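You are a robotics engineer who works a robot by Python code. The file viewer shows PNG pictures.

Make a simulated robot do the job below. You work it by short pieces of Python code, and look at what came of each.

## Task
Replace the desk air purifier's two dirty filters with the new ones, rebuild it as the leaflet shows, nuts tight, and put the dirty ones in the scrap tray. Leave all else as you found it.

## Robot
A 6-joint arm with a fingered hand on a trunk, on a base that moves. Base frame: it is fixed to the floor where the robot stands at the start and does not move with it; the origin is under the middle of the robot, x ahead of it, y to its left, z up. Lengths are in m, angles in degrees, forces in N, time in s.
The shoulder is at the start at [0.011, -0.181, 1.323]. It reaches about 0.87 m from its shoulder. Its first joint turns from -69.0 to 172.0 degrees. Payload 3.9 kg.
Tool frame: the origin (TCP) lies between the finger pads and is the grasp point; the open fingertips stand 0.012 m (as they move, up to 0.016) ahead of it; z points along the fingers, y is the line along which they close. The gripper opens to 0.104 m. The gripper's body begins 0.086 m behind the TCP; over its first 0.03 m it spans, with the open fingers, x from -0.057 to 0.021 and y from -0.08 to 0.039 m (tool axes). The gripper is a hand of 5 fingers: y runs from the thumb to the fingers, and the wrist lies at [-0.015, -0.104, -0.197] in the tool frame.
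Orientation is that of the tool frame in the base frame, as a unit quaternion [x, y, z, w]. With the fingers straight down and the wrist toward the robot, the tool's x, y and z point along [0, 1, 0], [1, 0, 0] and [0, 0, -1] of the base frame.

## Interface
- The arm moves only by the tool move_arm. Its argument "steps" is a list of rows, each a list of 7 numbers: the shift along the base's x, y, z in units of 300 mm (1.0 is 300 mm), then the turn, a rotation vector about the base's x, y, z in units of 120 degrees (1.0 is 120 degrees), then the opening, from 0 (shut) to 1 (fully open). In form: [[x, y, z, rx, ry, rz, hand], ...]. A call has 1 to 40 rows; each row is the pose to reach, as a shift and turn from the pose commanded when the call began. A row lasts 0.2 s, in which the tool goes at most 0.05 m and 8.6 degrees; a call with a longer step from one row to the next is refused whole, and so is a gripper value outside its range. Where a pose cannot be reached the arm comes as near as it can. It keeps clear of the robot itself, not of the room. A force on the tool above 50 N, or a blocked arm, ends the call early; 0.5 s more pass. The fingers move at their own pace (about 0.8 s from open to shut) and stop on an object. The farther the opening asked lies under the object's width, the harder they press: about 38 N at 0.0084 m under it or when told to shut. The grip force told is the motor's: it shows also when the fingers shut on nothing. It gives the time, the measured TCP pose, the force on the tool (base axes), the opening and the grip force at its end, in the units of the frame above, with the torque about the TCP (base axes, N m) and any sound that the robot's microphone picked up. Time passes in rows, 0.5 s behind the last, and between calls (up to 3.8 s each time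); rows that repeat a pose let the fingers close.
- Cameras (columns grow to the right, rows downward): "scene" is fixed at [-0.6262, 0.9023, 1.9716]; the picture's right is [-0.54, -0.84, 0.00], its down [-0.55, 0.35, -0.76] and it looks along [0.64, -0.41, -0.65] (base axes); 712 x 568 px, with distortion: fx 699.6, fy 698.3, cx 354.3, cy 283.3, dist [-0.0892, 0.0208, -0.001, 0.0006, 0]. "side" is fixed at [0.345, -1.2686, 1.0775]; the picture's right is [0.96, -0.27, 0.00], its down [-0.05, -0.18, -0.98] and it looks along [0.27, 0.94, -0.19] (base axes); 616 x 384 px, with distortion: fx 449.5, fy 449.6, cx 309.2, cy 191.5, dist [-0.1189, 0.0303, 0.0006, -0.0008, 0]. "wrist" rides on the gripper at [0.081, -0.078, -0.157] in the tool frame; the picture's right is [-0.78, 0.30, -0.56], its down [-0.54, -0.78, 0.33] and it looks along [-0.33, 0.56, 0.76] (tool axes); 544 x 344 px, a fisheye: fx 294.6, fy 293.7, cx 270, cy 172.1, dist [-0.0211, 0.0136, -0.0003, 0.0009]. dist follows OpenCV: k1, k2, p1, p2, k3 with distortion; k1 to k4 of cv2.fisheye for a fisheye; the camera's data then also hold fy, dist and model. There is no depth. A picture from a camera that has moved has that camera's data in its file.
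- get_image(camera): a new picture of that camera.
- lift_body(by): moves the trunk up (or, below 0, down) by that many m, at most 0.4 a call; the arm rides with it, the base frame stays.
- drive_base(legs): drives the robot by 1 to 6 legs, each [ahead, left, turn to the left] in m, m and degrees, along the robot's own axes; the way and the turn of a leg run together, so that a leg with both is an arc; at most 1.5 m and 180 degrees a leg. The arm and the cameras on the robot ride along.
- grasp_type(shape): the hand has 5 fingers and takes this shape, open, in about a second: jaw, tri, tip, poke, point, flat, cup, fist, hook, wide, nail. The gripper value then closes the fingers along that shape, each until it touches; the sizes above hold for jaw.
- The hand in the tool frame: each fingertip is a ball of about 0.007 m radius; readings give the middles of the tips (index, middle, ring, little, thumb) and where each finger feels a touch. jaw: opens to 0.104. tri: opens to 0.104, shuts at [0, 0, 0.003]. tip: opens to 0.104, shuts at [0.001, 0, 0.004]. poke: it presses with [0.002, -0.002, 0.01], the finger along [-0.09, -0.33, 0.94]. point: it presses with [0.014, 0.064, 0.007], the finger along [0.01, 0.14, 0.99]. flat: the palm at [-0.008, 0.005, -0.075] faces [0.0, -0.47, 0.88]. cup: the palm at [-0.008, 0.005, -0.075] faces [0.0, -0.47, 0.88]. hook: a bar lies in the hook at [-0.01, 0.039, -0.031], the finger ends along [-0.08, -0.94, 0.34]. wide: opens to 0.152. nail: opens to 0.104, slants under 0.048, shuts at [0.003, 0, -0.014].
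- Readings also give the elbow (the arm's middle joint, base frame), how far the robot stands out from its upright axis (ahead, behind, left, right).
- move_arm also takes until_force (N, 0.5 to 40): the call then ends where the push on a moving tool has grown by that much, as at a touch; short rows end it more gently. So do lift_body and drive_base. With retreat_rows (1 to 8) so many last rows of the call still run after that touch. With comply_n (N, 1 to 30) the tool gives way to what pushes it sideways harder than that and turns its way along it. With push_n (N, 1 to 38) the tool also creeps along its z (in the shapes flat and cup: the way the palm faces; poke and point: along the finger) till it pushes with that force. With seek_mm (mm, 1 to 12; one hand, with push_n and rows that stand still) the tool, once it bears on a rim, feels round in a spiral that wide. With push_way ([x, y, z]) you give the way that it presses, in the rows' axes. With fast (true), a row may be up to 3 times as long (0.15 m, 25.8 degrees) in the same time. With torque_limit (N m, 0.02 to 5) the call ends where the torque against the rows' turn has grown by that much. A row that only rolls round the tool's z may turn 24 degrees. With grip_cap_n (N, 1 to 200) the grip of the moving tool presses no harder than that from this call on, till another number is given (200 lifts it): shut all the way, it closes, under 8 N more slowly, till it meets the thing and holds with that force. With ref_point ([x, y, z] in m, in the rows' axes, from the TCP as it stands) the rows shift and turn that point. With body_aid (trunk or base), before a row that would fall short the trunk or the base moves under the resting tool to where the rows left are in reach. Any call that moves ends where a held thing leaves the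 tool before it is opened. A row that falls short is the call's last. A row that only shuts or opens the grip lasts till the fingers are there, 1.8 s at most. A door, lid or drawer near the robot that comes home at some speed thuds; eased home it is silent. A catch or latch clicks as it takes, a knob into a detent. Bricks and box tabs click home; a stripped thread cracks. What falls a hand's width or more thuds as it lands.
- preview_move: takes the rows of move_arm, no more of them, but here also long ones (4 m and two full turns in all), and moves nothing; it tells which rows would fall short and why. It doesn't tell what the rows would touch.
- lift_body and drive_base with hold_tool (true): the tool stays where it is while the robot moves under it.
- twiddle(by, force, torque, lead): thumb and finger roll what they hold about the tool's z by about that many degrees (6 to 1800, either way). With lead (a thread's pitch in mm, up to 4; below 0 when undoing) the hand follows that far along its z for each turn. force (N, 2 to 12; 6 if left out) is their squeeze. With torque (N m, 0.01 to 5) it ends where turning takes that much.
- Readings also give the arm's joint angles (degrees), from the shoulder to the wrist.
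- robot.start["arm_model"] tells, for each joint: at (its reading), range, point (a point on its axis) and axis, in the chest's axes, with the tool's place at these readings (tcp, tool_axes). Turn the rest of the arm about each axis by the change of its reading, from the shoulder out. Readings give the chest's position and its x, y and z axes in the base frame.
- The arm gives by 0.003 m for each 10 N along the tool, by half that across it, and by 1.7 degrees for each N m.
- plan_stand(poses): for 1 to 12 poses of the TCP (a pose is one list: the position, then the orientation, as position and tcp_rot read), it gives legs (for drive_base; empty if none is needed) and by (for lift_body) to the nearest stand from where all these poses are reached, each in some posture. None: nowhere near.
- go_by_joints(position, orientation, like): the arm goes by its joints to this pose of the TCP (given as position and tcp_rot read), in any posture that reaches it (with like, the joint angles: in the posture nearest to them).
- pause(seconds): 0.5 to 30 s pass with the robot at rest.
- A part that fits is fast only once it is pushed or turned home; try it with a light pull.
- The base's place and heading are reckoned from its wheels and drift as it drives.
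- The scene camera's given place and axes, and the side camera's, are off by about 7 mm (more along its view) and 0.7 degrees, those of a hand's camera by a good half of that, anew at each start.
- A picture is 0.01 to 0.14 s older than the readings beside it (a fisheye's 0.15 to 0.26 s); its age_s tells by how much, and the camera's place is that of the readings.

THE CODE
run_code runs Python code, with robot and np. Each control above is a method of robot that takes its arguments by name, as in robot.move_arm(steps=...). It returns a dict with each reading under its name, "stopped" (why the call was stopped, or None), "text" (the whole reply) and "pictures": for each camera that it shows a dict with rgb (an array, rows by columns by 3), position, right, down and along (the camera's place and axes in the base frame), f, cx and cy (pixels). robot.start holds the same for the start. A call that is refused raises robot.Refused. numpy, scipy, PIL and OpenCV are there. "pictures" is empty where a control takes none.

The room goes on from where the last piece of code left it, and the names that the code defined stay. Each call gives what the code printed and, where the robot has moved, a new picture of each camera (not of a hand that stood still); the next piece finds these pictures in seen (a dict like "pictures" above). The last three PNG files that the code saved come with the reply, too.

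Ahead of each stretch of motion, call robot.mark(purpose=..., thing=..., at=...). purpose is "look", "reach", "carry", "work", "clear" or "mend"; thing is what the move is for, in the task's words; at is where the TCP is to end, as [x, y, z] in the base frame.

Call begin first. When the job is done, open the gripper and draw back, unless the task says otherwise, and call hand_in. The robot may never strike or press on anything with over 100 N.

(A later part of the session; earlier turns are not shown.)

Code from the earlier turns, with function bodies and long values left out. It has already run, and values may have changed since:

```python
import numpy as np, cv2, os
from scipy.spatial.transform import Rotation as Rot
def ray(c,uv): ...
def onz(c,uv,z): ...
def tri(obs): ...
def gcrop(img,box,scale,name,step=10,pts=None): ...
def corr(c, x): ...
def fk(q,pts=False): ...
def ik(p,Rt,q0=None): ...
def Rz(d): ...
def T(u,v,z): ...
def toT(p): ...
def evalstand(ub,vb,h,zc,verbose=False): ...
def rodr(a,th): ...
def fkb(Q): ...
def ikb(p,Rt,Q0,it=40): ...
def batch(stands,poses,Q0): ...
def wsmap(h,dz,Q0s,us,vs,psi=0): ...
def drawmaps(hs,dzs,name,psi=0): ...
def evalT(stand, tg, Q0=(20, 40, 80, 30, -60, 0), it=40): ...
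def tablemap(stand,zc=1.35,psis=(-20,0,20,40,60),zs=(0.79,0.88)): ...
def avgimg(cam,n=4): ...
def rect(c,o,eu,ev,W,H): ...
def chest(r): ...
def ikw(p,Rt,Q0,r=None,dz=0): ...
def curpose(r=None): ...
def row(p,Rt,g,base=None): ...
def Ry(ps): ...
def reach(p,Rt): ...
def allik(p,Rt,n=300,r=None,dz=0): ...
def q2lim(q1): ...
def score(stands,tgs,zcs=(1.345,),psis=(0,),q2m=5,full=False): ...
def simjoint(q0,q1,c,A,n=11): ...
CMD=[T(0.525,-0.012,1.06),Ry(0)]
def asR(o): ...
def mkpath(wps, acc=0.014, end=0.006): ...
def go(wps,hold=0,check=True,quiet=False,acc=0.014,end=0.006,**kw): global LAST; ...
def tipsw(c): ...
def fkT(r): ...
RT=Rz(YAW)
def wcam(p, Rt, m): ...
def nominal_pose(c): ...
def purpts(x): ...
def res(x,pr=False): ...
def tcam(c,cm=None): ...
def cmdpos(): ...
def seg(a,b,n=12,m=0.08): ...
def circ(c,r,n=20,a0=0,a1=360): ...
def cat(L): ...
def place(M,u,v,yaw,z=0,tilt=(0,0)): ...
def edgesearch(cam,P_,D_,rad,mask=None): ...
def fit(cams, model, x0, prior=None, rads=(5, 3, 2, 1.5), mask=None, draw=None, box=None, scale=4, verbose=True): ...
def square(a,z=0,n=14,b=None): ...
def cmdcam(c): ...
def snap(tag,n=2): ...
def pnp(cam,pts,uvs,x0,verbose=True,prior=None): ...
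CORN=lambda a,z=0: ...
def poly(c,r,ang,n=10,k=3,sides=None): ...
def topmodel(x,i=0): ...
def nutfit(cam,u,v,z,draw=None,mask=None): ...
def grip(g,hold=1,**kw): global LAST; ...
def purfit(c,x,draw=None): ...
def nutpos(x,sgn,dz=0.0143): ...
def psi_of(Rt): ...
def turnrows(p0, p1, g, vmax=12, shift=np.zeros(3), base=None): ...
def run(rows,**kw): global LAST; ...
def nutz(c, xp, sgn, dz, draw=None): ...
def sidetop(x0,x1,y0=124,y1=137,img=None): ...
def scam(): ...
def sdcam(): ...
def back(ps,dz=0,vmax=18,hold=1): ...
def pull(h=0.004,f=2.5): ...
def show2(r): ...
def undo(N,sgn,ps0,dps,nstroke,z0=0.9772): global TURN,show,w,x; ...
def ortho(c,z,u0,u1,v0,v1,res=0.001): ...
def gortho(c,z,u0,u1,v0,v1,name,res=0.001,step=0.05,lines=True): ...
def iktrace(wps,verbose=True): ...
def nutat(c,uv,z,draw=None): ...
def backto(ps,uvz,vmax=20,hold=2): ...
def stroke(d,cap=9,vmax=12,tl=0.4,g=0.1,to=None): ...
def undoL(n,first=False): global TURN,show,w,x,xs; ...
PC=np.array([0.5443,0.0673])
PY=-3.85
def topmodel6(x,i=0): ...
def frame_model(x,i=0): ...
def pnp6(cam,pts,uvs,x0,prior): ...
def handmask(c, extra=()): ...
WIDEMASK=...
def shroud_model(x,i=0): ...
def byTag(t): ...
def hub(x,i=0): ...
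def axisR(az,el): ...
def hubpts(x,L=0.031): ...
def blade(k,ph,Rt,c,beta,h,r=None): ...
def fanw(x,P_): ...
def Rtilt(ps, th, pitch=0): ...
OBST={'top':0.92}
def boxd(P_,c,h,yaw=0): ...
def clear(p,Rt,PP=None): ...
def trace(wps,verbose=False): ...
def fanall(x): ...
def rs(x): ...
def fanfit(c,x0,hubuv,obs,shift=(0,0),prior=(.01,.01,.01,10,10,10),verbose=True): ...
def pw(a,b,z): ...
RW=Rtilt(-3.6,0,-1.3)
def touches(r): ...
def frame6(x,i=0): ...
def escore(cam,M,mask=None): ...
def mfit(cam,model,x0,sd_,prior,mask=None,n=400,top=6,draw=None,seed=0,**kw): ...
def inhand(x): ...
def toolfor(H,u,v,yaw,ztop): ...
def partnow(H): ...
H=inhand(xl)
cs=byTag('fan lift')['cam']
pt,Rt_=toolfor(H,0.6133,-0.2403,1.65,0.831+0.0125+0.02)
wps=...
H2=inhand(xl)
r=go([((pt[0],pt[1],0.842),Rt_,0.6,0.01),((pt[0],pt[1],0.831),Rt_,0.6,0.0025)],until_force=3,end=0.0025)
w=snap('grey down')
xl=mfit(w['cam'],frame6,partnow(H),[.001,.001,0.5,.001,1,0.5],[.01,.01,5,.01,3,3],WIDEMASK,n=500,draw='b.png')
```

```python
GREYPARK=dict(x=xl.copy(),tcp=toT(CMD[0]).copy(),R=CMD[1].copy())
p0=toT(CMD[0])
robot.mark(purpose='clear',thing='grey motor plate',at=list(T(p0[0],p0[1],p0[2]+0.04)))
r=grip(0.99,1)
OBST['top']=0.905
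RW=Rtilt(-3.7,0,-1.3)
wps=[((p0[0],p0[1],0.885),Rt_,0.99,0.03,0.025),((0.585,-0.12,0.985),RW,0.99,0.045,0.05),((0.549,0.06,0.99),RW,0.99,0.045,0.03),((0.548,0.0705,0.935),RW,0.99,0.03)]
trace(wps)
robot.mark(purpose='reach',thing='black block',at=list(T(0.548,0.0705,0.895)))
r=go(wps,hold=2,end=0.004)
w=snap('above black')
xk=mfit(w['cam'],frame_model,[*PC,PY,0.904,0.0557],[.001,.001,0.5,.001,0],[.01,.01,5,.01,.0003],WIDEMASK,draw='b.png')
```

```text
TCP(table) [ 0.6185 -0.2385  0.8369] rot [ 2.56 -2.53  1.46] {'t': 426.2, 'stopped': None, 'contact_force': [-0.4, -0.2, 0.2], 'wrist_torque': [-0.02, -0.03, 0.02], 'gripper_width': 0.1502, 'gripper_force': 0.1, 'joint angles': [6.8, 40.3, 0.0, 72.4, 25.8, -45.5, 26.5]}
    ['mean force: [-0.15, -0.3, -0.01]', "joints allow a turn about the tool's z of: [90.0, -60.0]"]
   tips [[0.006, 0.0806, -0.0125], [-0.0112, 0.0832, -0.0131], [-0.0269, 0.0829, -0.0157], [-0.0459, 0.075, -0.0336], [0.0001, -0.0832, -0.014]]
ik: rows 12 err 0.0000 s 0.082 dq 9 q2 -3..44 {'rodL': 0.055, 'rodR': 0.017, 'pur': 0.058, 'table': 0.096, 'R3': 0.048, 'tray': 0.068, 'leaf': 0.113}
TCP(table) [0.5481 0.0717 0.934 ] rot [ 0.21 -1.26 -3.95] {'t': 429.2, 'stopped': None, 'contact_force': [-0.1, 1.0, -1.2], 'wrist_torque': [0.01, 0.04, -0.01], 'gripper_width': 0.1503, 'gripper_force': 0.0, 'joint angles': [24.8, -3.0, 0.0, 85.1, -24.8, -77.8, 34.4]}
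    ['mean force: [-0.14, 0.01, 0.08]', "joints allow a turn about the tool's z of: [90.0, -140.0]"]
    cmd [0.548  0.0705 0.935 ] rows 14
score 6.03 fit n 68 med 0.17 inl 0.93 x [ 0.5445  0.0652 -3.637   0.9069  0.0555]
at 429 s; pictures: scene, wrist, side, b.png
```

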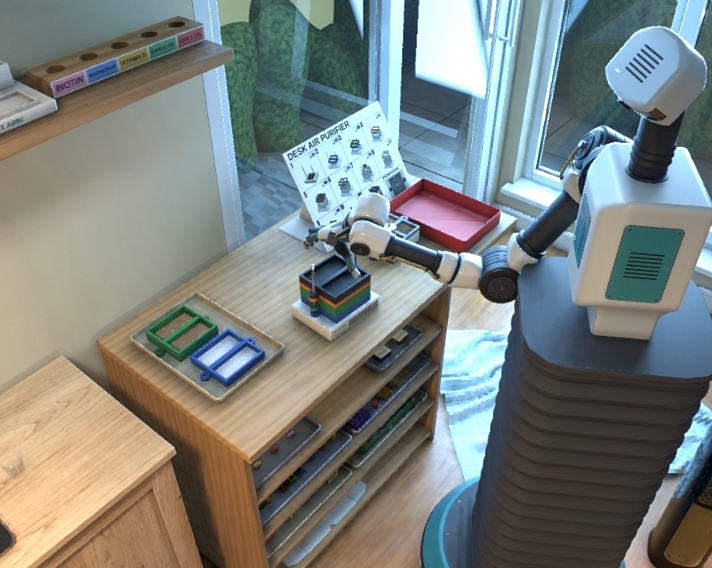

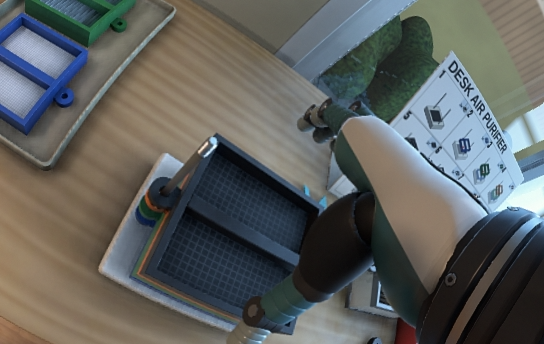

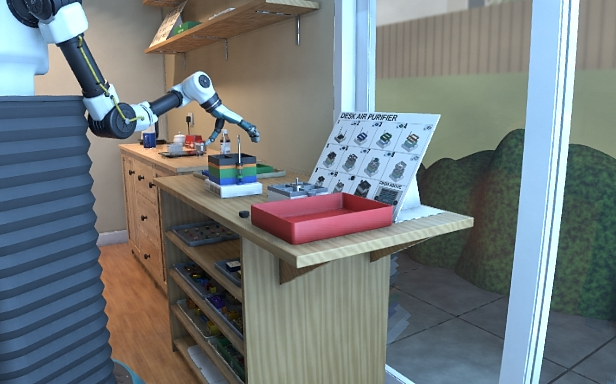

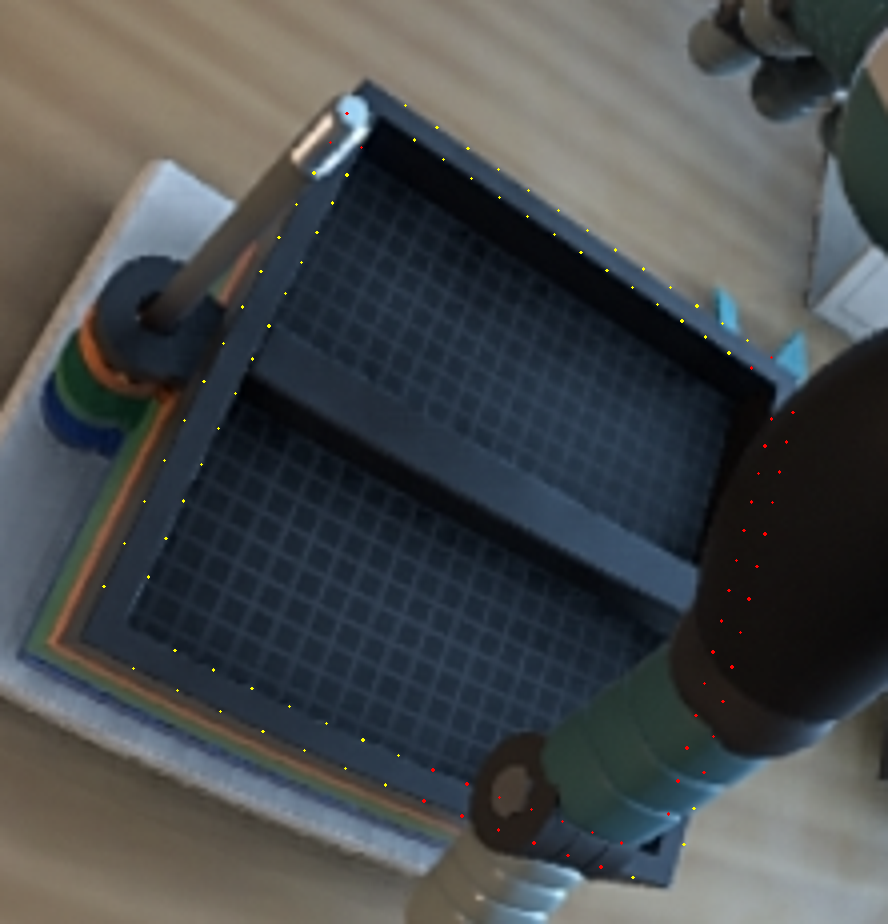

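```python
tg=(0.5478,0.0722,0.8935)
r=go([(tg,RW,0.96,0.015)],hold=0,end=0.004)
if r['stopped'] is None:
    r=grip(0.6,2,grip_cap_n=12); print(touches(r))
    if r['gripper_width']>0.11 and np.linalg.norm(r['contact_force'][:2])<4:
        robot.mark(purpose='carry',thing='black block',at=list(T(0.466,-0.116,0.797)))
        r=go([((tg[0],tg[1],1.005),RW,0.6,0.02)],until_force=7,end=0.01,hold=1)
        print(touches(r))
        w=snap('black lifted')
        x0=np.array([0.542,0.066,-3.6,toT(CMD[0])[2]+0.009,0,0])
        xl=mfit(w['cam'],frame6,x0,[.002,.002,1,.0015,1,0.7],[.01,.01,5,.01,3,3],WIDEMASK,n=1500,draw='b.png')
        H=inhand(xl); print('rel',xl[[0,1,3]]-toT(CMD[0]))
```

```text
TCP(table) [0.5481 0.072  0.8924] rot [ 0.12 -1.33 -3.79] {'t': 430.4, 'stopped': None, 'contact_force': [0.0, 0.0, 0.3], 'wrist_torque': [0.0, -0.01, 0.02], 'gripper_width': 0.1468, 'gripper_force': 0.0, 'joint angles': [22.8, -2.8, 0.0, 80.1, -25.4, -71.4, 37.4]}
    ["joints allow a turn about the tool's z of: [80.0, -130.0]"]
    cmd [0.5478 0.0722 0.8935] rows 4
TCP(table) [0.5469 0.0717 0.8962] rot [ 0.   -1.56 -3.79] {'t': 432.0, 'stopped': None, 'contact_force': [-0.2, -0.1, 2.9], 'wrist_torque': [0.03, -0.01, 0.06], 'gripper_width': 0.1178, 'gripper_force': 10.6, 'joint angles': [22.8, -2.8, 0.0, 80.4, -25.4, -71.5, 37.2]}
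    ['mean force: [0.98, 0.0, 2.2]', 'touch: [[0.0072, 0.0599, -0.0039], [-0.0118, 0.0602, 0.0011], [-0.0284, 0.0607, -0.0037], -, [0.001, -0.0639, -0.0077]]', "joints allow a turn about the tool's z of: [80.0, -130.0]"]
   tips [[0.006, 0.0659, -0.0005], [-0.0111, 0.0644, 0.0016], [-0.028, 0.0651, -0.0027], [-0.043, 0.056, -0.0184], [0.0008, -0.0684, -0.0037]]
[('I', [0.6079, 0.0755, 0.8988], 'ball z 0.8955'), ('M', [0.6071, 0.0565, 0.8938], 'ball z 0.8934'), ('R', [0.6064, 0.0399, 0.8986], 'ball z 0.8977'), ('T', [0.4839, 0.0773, 0.8997], 'ball z 0.8956')]
TCP(table) [0.5478 0.0717 1.0066] rot [-0.04 -1.31 -3.95] {'t': 436.9, 'stopped': None, 'contact_force': [0.3, 0.6, -1.1], 'wrist_torque': [-0.01, 0.0, 0.01], 'gripper_width': 0.1166, 'gripper_force': 12.0, 'joint angles': [29.8, -3.3, 0.0, 91.8, -24.5, -88.6, 29.8]}
    ['touch: [[0.0063, 0.0586, -0.0032], [-0.0096, 0.0579, 0.0011], [-0.0287, 0.0578, -0.0015], -, [0.0022, -0.0645, -0.0065]]', "joints allow a turn about the tool's z of: [80.0, -130.0]"]
    cmd [0.5478 0.0722 1.005 ] rows 8
[('I', [0.6066, 0.0747, 1.0095], 'ball z 1.0063'), ('M', [0.605, 0.0589, 1.0052], 'ball z 1.0055'), ('R', [0.6036, 0.0398, 1.0078], 'ball z 1.0069'), ('T', [0.4834, 0.0786, 1.01], 'ball z 1.0073')]
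score 5.92 fit n 64 med 0.18 inl 0.95 x [ 0.5433  0.0671 -4.3354  1.0116  1.2797 -0.2016]
rel [-0.0045 -0.0051  0.0066]
at 437 s; pictures: scene, wrist, side, b.png
```

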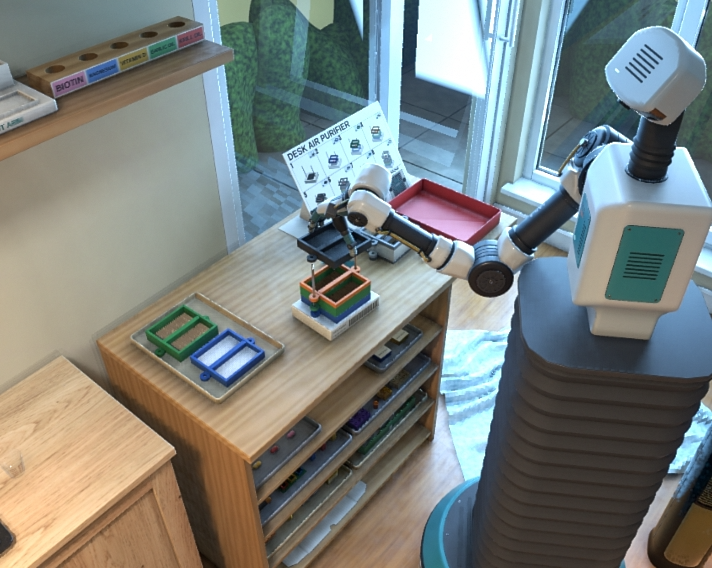

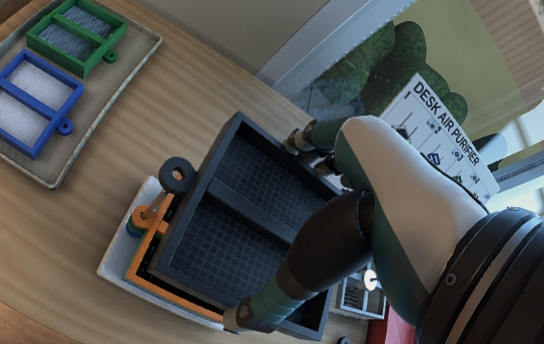

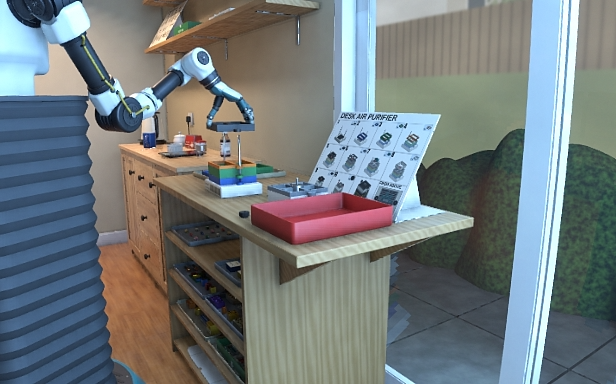

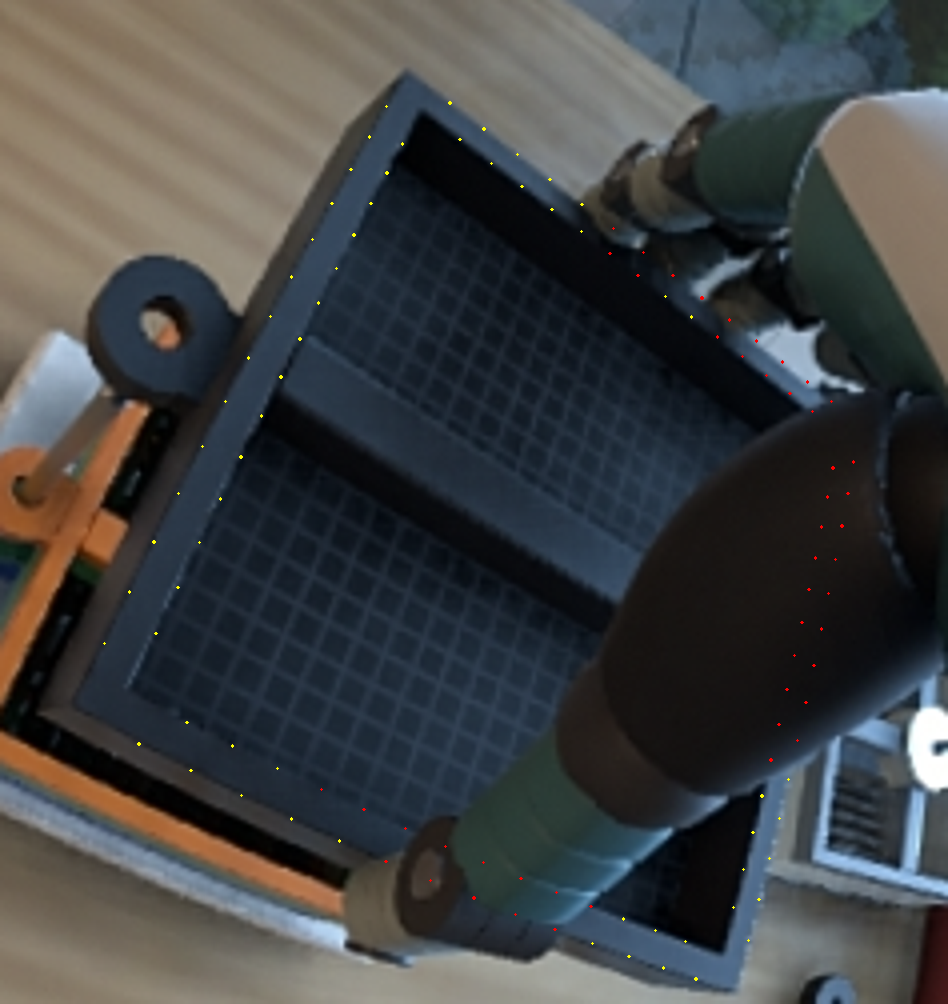

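```python
R1=(0.463,-0.122)
pt,Rt_=toolfor(H,*R1,0,0.805+0.012)
wps=[((0.535,0.02,1.012),RW,0.6,0.04,0.03),((pt[0]+0.01,pt[1],1.005),Rt_,0.6,0.04,0.03),((pt[0],pt[1],0.93),Rt_,0.6,0.045,0.02),(pt,Rt_,0.6,0.04)]
OBST['top']=0.885
tr=trace(wps,True); print(pt)
```

```text
[0.544 0.059 1.007] [ 29.  -1.  94. -22. -89.  29.] 0.124 rodR 0.061
[0.538 0.033 1.01 ] [ 26.   2.  99. -19. -92.  29.] 0.118 rodR 0.06
[ 0.526 -0.002  1.011] [ 22.   7. 106. -14. -94.  29.] 0.106 rodR 0.067
[ 0.511 -0.037  1.009] [ 16.  14. 112.  -7. -96.  31.] 0.091 rodR 0.076
[ 0.496 -0.072  1.007] [  9.  23. 119.   1. -96.  36.] 0.073 rodR 0.091
[ 0.481 -0.107  1.001] [ -0.  35. 124.  10. -92.  44.] 0.054 rodR 0.112
[ 0.472 -0.117  0.963] [ -6.  35. 122.   8. -85.  46.] 0.059 rodR 0.105
[ 0.467 -0.117  0.922] [ -9.  30. 118.   4. -78.  44.] 0.075 rodR 0.099
[ 0.467 -0.117  0.883] [ -9.  26. 112.   0. -72.  42.] 0.092 rodR 0.099
[ 0.467 -0.117  0.847] [ -9.  23. 106.  -2. -66.  41.] 0.106 R3 0.073
[ 0.467 -0.117  0.822] [ -9.  21. 101.  -4. -61.  41.] 0.112 R3 0.058
[ 0.467 -0.117  0.81 ] [ -9.  20.  99.  -5. -59.  41.] 0.112 R3 0.052
ik: rows 12 err 0.0000 s 0.054 dq 12 q2 -1..35 {'rodL': 0.102, 'rodR': 0.06, 'pur': 0.099, 'table': 0.056, 'R3': 0.052, 'tray': 0.161, 'leaf': 0.225}
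(np.float64(0.467122772401231), np.float64(-0.11670636167757634), np.float64(0.8102564950904638))
at 437 s; pictures: none, as the robot has not moved
```

```python
r=go(wps,hold=0,end=0.008)
if r and r['stopped'] is None:
    print(touches(r))
    r=go([((pt[0],pt[1],pt[2]-0.007),Rt_,0.6,0.006),((pt[0],pt[1],pt[2]-0.019),Rt_,0.6,0.0025)],until_force=3,end=0.0025)
    w=snap('black down')
    xl=mfit(w['cam'],frame6,partnow(H),[.001,.001,0.5,.001,1,0.5],[.01,.01,5,.01,3,3],WIDEMASK,n=500,draw='b.png')
```

```text
TCP(table) [ 0.4677 -0.1166  0.8102] rot [-1.16 -1.13  0.79] {'t': 440.3, 'stopped': None, 'contact_force': [-0.3, -0.2, -1.5], 'wrist_torque': [0.0, 0.01, -0.01], 'gripper_width': 0.1161, 'gripper_force': 11.7, 'joint angles': [-9.3, 19.5, 0.0, 99.9, -5.7, -59.9, 40.8]}
    ['touch: [[0.007, 0.0587, -0.0017], [-0.0099, 0.0579, 0.0001], [-0.0275, 0.0588, -0.0007], -, [0.0002, -0.0651, -0.0064]]', "joints allow a turn about the tool's z of: [120.0, -160.0]"]
    cmd [ 0.4671 -0.1167  0.8103] rows 12
[('I', [0.5257, -0.109, 0.8129], 'ball z 0.8111'), ('M', [0.5251, -0.1259, 0.8115], 'ball z 0.8100'), ('R', [0.5262, -0.1435, 0.8127], 'ball z 0.8128'), ('T', [0.4019, -0.1171, 0.8154], 'ball z 0.8126')]
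TCP(table) [ 0.4671 -0.1164  0.798 ] rot [-1.05 -1.48  0.79] {'t': 442.1, 'stopped': "stopped in row 6: the force on the tool changed by as much as was asked; the commanded pose now lies on the row's line, as far along as the tool got", 'contact_force': [-0.4, -0.1, -0.2], 'wrist_torque': [0.02, -0.01, -0.02], 'gripper_width': 0.1161, 'gripper_force': 11.9, 'joint angles': [-9.3, 18.7, 0.0, 97.5, -6.8, -57.1, 41.2]}
    ['touch: [[0.0078, 0.0582, -0.0027], [-0.0106, 0.0581, 0.0013], [-0.0274, 0.0592, -0.0005], -, [0.0011, -0.0657, -0.0063]]', "joints allow a turn about the tool's z of: [150.0, -190.0]", "stopped in row 6: the force on the tool changed by as much as was asked; the commanded pose now lies on the row's line, as far along as the tool got"]
    cmd [ 0.4672 -0.1167  0.7973] rows 6
score 6.29 fit n 64 med 0.1 inl 0.98 x [ 0.4628 -0.1223  0.753   0.8043 -0.0503  0.2077]
at 442 s; pictures: scene, wrist, side, b.png
```

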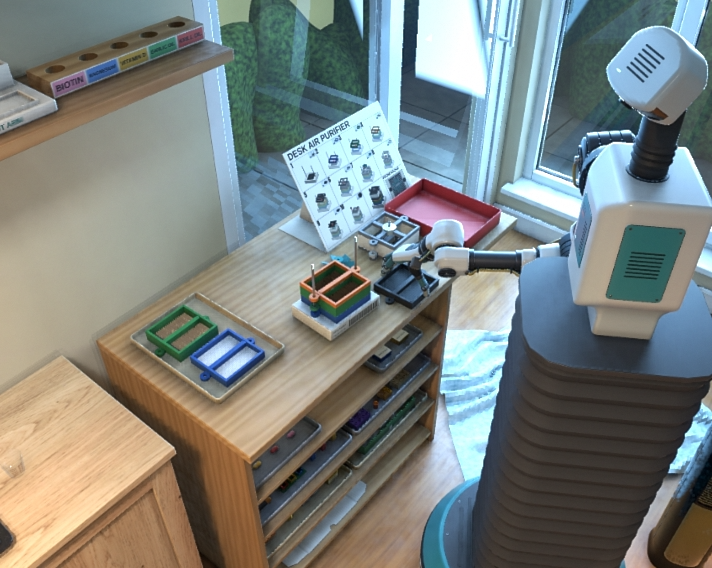

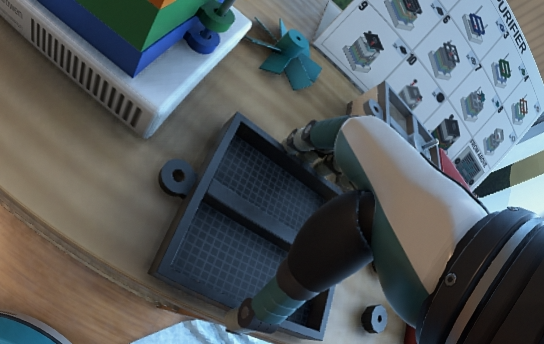

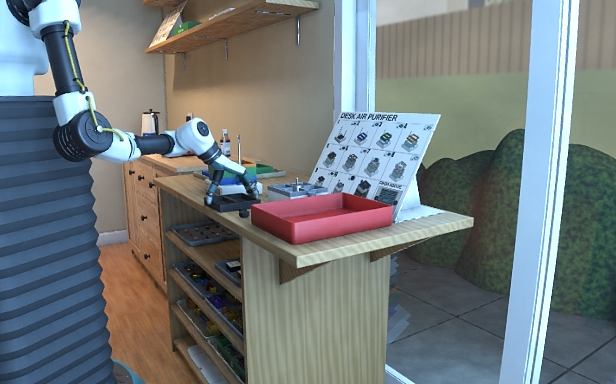

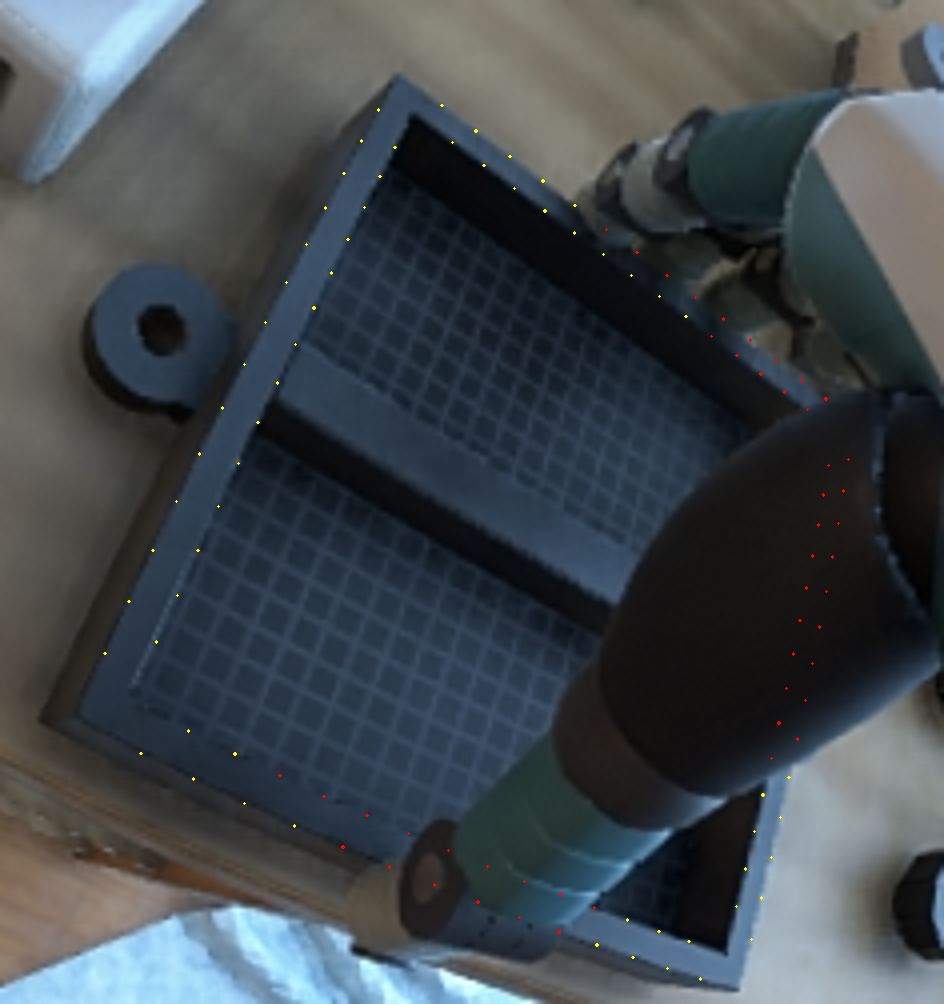

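```python
BLACKPARK=dict(x=xl.copy(),tcp=toT(CMD[0]).copy(),R=CMD[1].copy())
p0=toT(CMD[0])
robot.mark(purpose='clear',thing='black block',at=list(T(p0[0],p0[1],p0[2]+0.04)))
r=grip(0.97,1)
OBST['top']=0.883
wps=[((p0[0],p0[1],0.93),Rt_,0.99,0.045,0.04),((0.50,-0.07,0.985),RW,0.99,0.045,0.04),((0.547,0.06,0.985),RW,0.99,0.045,0.03),((0.548,0.0715,0.915),RW,0.99,0.03)]
trace(wps)
robot.mark(purpose='reach',thing='orange gasket',at=list(T(0.548,0.0715,0.875)))
r=go(wps,hold=2,end=0.004)
w=snap('above orange')
xk=mfit(w['cam'],frame_model,[*PC,PY,0.882,0.0557],[.001,.001,0.5,.001,0],[.01,.01,5,.01,.0003],WIDEMASK,draw='b.png')
```

```text
TCP(table) [ 0.4666 -0.1165  0.7977] rot [-1.25 -1.2   0.7 ] {'t': 443.3, 'stopped': None, 'contact_force': [0.0, -0.2, -0.1], 'wrist_torque': [0.03, 0.01, -0.02], 'gripper_width': 0.148, 'gripper_force': 0.0, 'joint angles': [-9.0, 18.7, 0.0, 97.4, -6.6, -57.6, 40.8]}
    ['mean force: [0.18, 0.23, -0.06]', "joints allow a turn about the tool's z of: [150.0, -190.0]"]
   tips [[0.0065, 0.0819, -0.0129], [-0.0099, 0.0814, -0.0107], [-0.0274, 0.0811, -0.0153], [-0.0453, 0.076, -0.0356], [0.0003, -0.0823, -0.0128]]
ik: rows 12 err 0.0000 s 0.076 dq 9 q2 -2..28 {'rodL': 0.045, 'rodR': 0.016, 'pur': 0.06, 'table': 0.057, 'R3': 0.053, 'tray': 0.161, 'leaf': 0.226}
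TCP(table) [0.5479 0.0714 0.9158] rot [ 0.12 -1.33 -3.95] {'t': 446.8, 'stopped': None, 'contact_force': [0.9, 0.2, 0.3], 'wrist_torque': [-0.01, 0.02, -0.03], 'gripper_width': 0.15, 'gripper_force': 0.1, 'joint angles': [23.8, -2.8, 0.0, 82.8, -25.0, -75.0, 35.9]}
    ['mean force: [0.23, -0.15, -0.25]', "joints allow a turn about the tool's z of: [90.0, -130.0]"]
    cmd [0.548  0.0715 0.915 ] rows 14
score 6.58 fit n 68 med 0.11 inl 0.99 x [ 0.5436  0.0657 -3.5611  0.8831  0.0557]
at 447 s; pictures: scene, wrist, side, b.png
```

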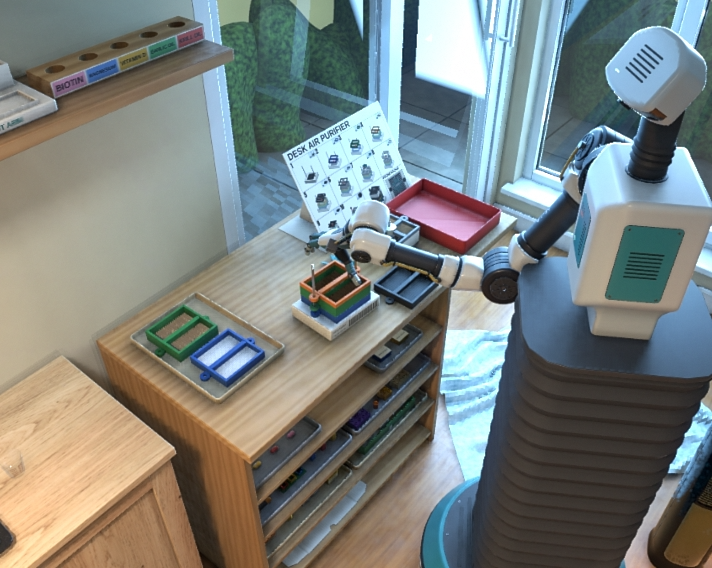

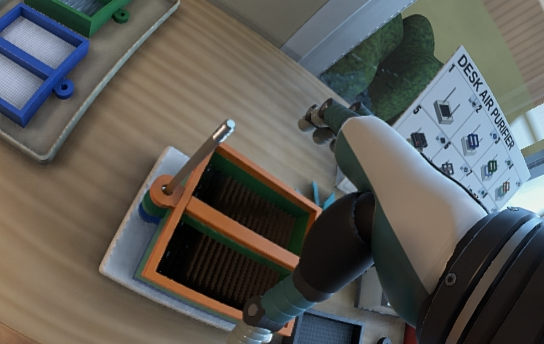

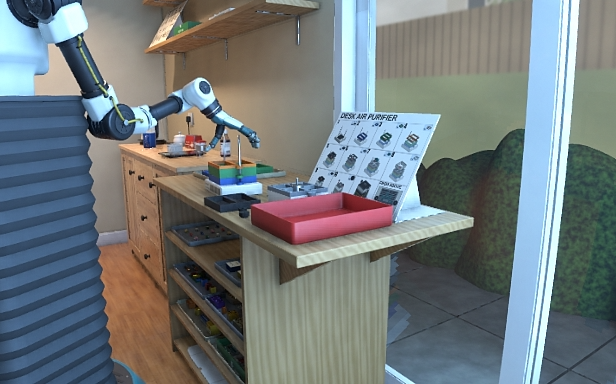

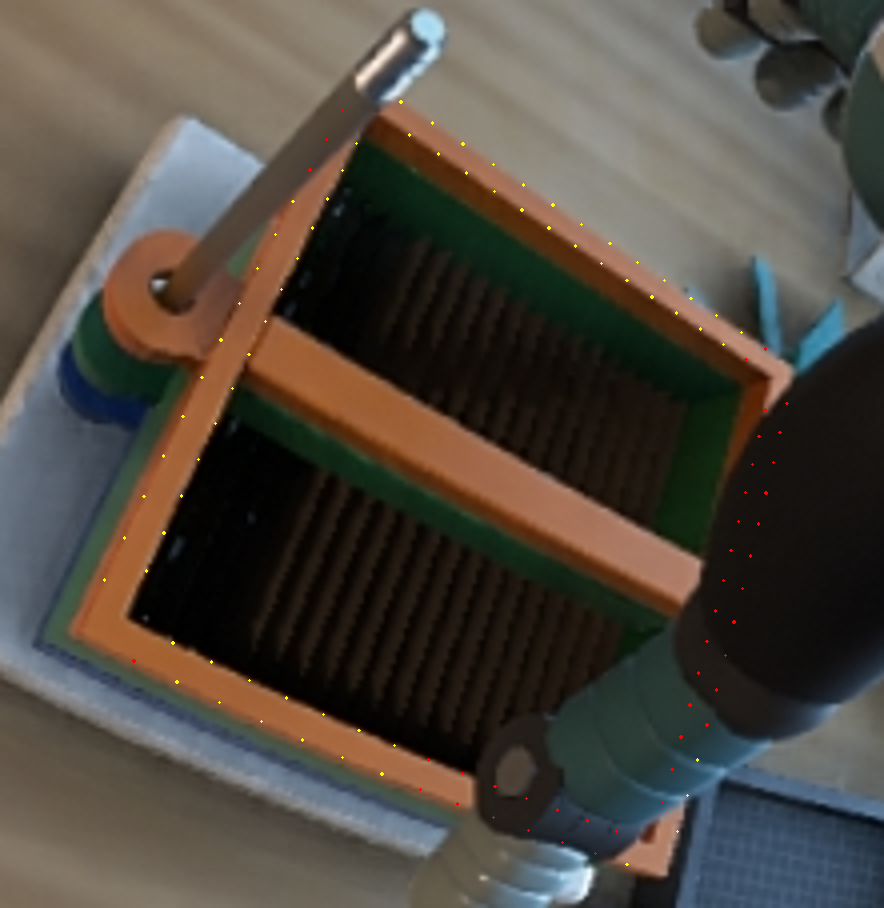

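```python
tg=(0.547,0.0712,0.8745)
r=go([(tg,RW,0.96,0.015)],hold=0,end=0.004)
if r['stopped'] is None:
    r=grip(0.6,2,grip_cap_n=11); print(touches(r))
    if r['gripper_width']>0.11 and np.linalg.norm(r['contact_force'][:2])<4:
        robot.mark(purpose='carry',thing='orange gasket',at=list(T(0.467,-0.117,0.81)))
        r=go([((tg[0],tg[1],0.998),RW,0.6,0.02)],until_force=6,end=0.01,hold=1)
        print(touches(r))
        w=snap('orange lifted')
        x0=np.array([0.542,0.066,-3.6,toT(CMD[0])[2]+0.006,0,0])
        xl=mfit(w['cam'],frame6,x0,[.002,.002,1,.0015,1,0.7],[.01,.01,5,.01,3,3],WIDEMASK,n=1500,draw='b.png')
        H=inhand(xl); print('rel',xl[[0,1,3]]-toT(CMD[0]))
```

```text
TCP(table) [0.5452 0.0697 0.8741] rot [-0.01 -1.15 -3.95] {'t': 447.9, 'stopped': None, 'contact_force': [-0.1, -0.2, -0.9], 'wrist_torque': [-0.02, 0.04, -0.02], 'gripper_width': 0.1476, 'gripper_force': 0.1, 'joint angles': [22.0, -2.5, 0.0, 77.6, -25.6, -68.6, 38.9]}
    ["joints allow a turn about the tool's z of: [80.0, -120.0]"]
    cmd [0.547  0.0712 0.8745] rows 4
TCP(table) [0.5466 0.0692 0.8753] rot [ 0.   -1.56 -3.95] {'t': 449.5, 'stopped': None, 'contact_force': [1.0, -0.8, 3.1], 'wrist_torque': [0.05, -0.17, 0.11], 'gripper_width': 0.1169, 'gripper_force': 11.0, 'joint angles': [22.0, -2.5, 0.0, 77.6, -25.8, -68.3, 38.8]}
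    ['mean force: [1.57, -0.12, 1.55]', 'touch: [[0.0058, 0.0596, -0.003], [-0.0107, 0.0601, 0.0019], [-0.0284, 0.06, -0.0033], -, [0.0007, -0.0644, -0.0063]]', "joints allow a turn about the tool's z of: [80.0, -120.0]"]
   tips [[0.0059, 0.0646, -0.0004], [-0.0112, 0.0649, 0.0018], [-0.0281, 0.0655, -0.0033], [-0.0428, 0.0569, -0.019], [0.0002, -0.0691, -0.0043]]
[('I', [0.6068, 0.0731, 0.8789], 'ball z 0.8764'), ('M', [0.6063, 0.0566, 0.874], 'ball z 0.8742'), ('R', [0.605, 0.039, 0.8792], 'ball z 0.8793'), ('T', [0.4827, 0.0761, 0.8793], 'ball z 0.8772')]
TCP(table) [0.5472 0.0695 0.8977] rot [-0.2  -1.28 -3.95] {'t': 451.4, 'stopped': "stopped in row 2: the force on the tool changed by as much as was asked; the commanded pose now lies on the row's line, as far along as the tool got", 'contact_force': [3.1, -1.2, -0.5], 'wrist_torque': [-0.02, -0.04, 0.13], 'gripper_width': 0.117, 'gripper_force': 11.0, 'joint angles': [22.8, -2.7, 0.0, 81.1, -25.3, -72.4, 36.9]}
    ['touch: [[0.0057, 0.06, -0.002], [-0.0109, 0.0606, 0.0016], [-0.0277, 0.0601, 0.0003], -, [0.0003, -0.0643, -0.0065]]', "joints allow a turn about the tool's z of: [90.0, -130.0]", "stopped in row 2: the force on the tool changed by as much as was asked; the commanded pose now lies on the row's line, as far along as the tool got"]
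    cmd [0.5469 0.0713 0.8987] rows 8
[('I', [0.6071, 0.0731, 0.9021], 'ball z 0.9006'), ('M', [0.6067, 0.0565, 0.8985], 'ball z 0.8984'), ('R', [0.605, 0.0397, 0.8998], 'ball z 0.9035'), ('T', [0.4826, 0.0757, 0.9038], 'ball z 0.9015')]
score 6.57 fit n 64 med 0.14 inl 0.92 x [ 0.5435  0.067  -3.2774  0.9055  3.7774  1.1853]
rel [-0.0033 -0.0042  0.0068]
at 451 s; pictures: scene, wrist, side, b.png
```

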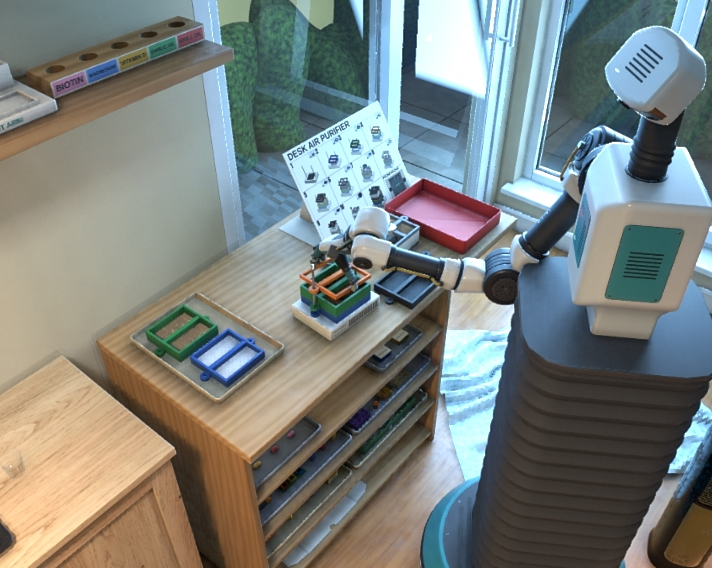

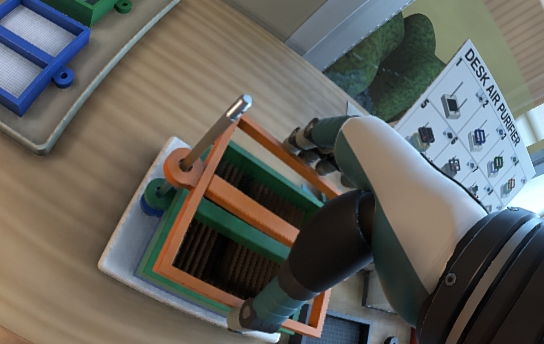

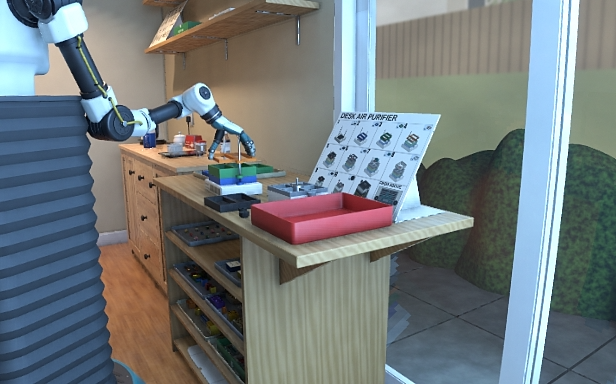

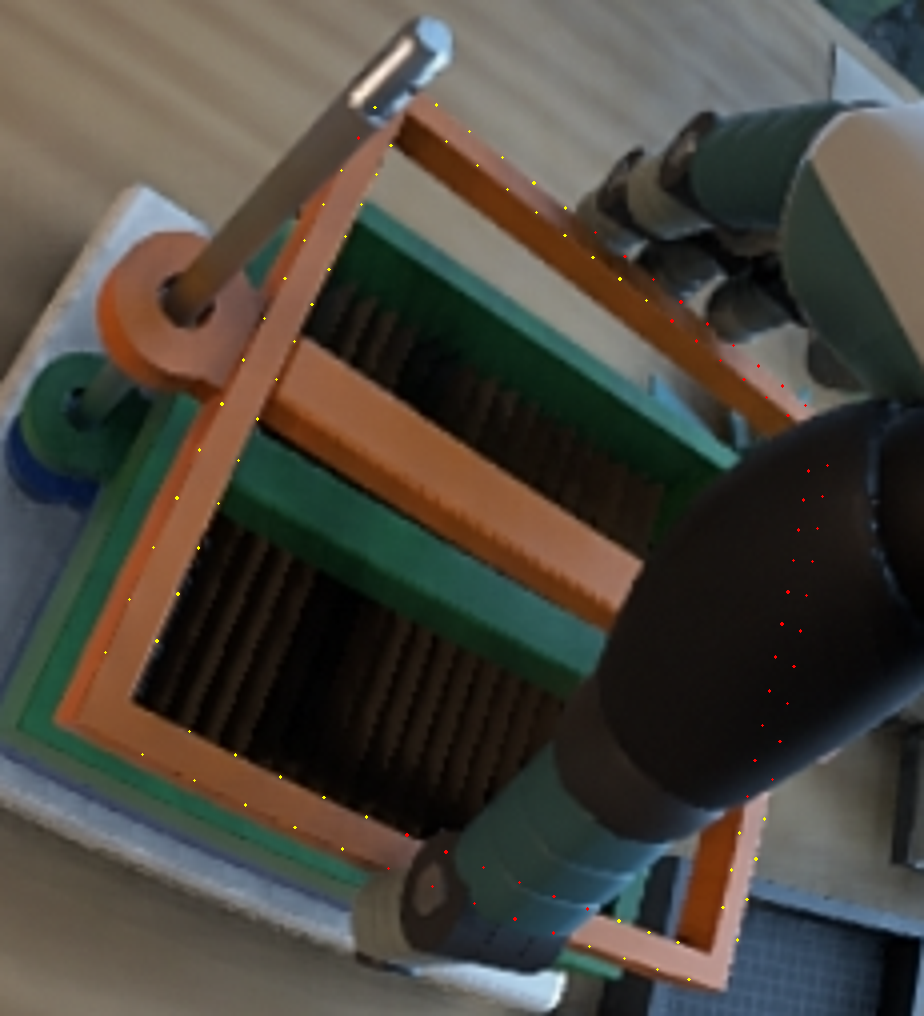

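```python
pa,Ra_=toolfor(H,0.5448,0.0663,-3.15,0.917); pb,_=toolfor(H,0.5448,0.0663,-3.15,1.004)
r=go([(pa,Ra_,0.6,0.005,0.003),(pb,Ra_,0.6,0.02)],until_force=7,end=0.01,hold=1)
print(touches(r))
w=snap('orange lifted')
xl=mfit(w['cam'],frame6,partnow(H),[.002,.002,1,.0015,1.5,0.7],[.01,.01,5,.01,3,3],WIDEMASK,n=1500,draw='b.png')
H=inhand(xl); print('rel',xl[[0,1,3]]-toT(CMD[0]))
```

```text
TCP(table) [0.5479 0.0698 0.9971] rot [-3.65 -2.39 -3.54] {'t': 456.1, 'stopped': None, 'contact_force': [0.5, 0.1, -0.8], 'wrist_torque': [-0.03, 0.01, 0.04], 'gripper_width': 0.1162, 'gripper_force': 10.9, 'joint angles': [29.5, -4.7, 0.0, 89.5, -28.9, -86.5, 28.5]}
    ['touch: [[0.0069, 0.0604, -0.0015], [-0.0107, 0.0601, 0.0027], [-0.0273, 0.0601, 0.0035], -, [0.0011, -0.0639, -0.0059]]', "joints allow a turn about the tool's z of: [100.0, -130.0]"]
    cmd [0.5482 0.0701 0.997 ] rows 10
[('I', [0.6088, 0.0734, 1.0007], 'ball z 0.9999'), ('M', [0.6076, 0.0556, 0.9977], 'ball z 0.9988'), ('R', [0.6066, 0.039, 0.998], 'ball z 1.0020'), ('T', [0.4843, 0.0754, 1.0], 'ball z 0.9985')]
score 6.51 fit n 70 med 0.26 inl 0.87 x [ 0.5439  0.0673 -3.9924  1.0055  4.3217  1.713 ]
rel [-0.0044 -0.0028  0.0085]
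at 456 s; pictures: scene, wrist, side, b.png
```

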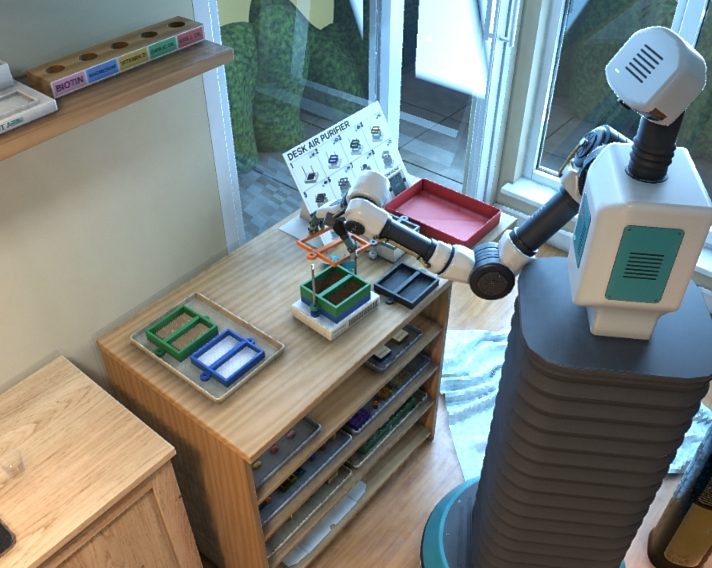

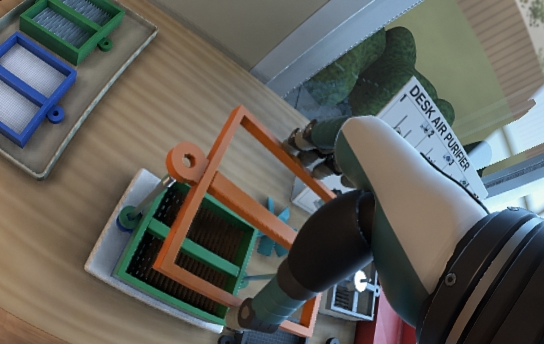

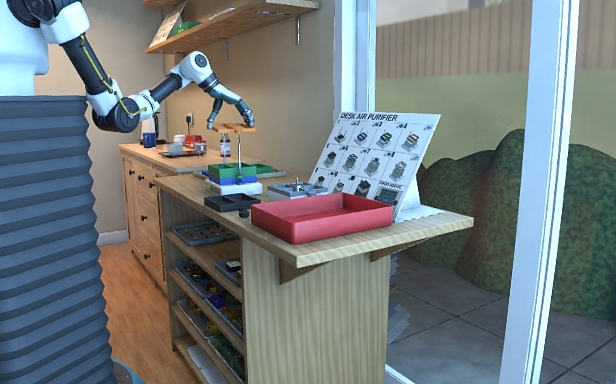

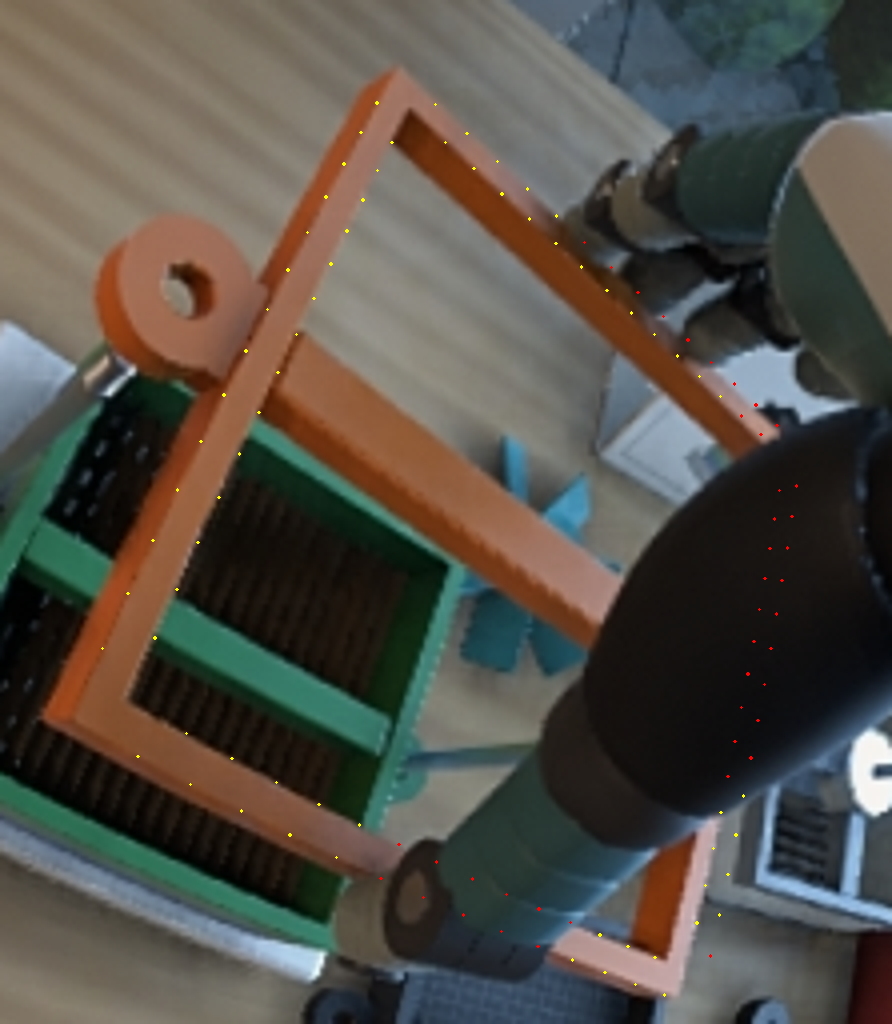

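```python
x0=xl.copy(); x0[4]+=1.5
xl=mfit(w['cam'],frame6,x0,[.0015,.0015,0.7,.0015,1.5,0.7],[.01,.01,5,.01,5,5],WIDEMASK,n=2500,top=10,draw='b.png')
H=inhand(xl); print('rel',xl[[0,1,3]]-toT(CMD[0]))
xb=BLACKPARK['x']
pt,Rt_=toolfor(H,xb[0],xb[1],xb[2],0.8043+0.01+0.014)
wps=[((0.535,0.02,1.008),CMD[1],0.6,0.04,0.03),((pt[0]+0.01,pt[1],1.0),Rt_,0.6,0.04,0.03),((pt[0],pt[1],0.93),Rt_,0.6,0.045,0.02),(pt,Rt_,0.6,0.04)]
OBST['top']=0.873
tr=trace(wps); print(pt)
```

```text
score 6.75 fit n 68 med 0.15 inl 0.96 x [ 0.5449  0.067  -3.5849  1.0026  5.7587  0.1855]
rel [-0.0034 -0.0031  0.0056]
ik: rows 12 err 0.0000 s 0.069 dq 8 q2 -3..26 {'rodL': 0.096, 'rodR': 0.057, 'pur': 0.098, 'table': 0.073, 'R3': 0.065, 'tray': 0.17, 'leaf': 0.234}
(np.float64(0.4659337808408651), np.float64(-0.11957254848683278), np.float64(0.822382914699021))
at 456 s; pictures: b.png
```

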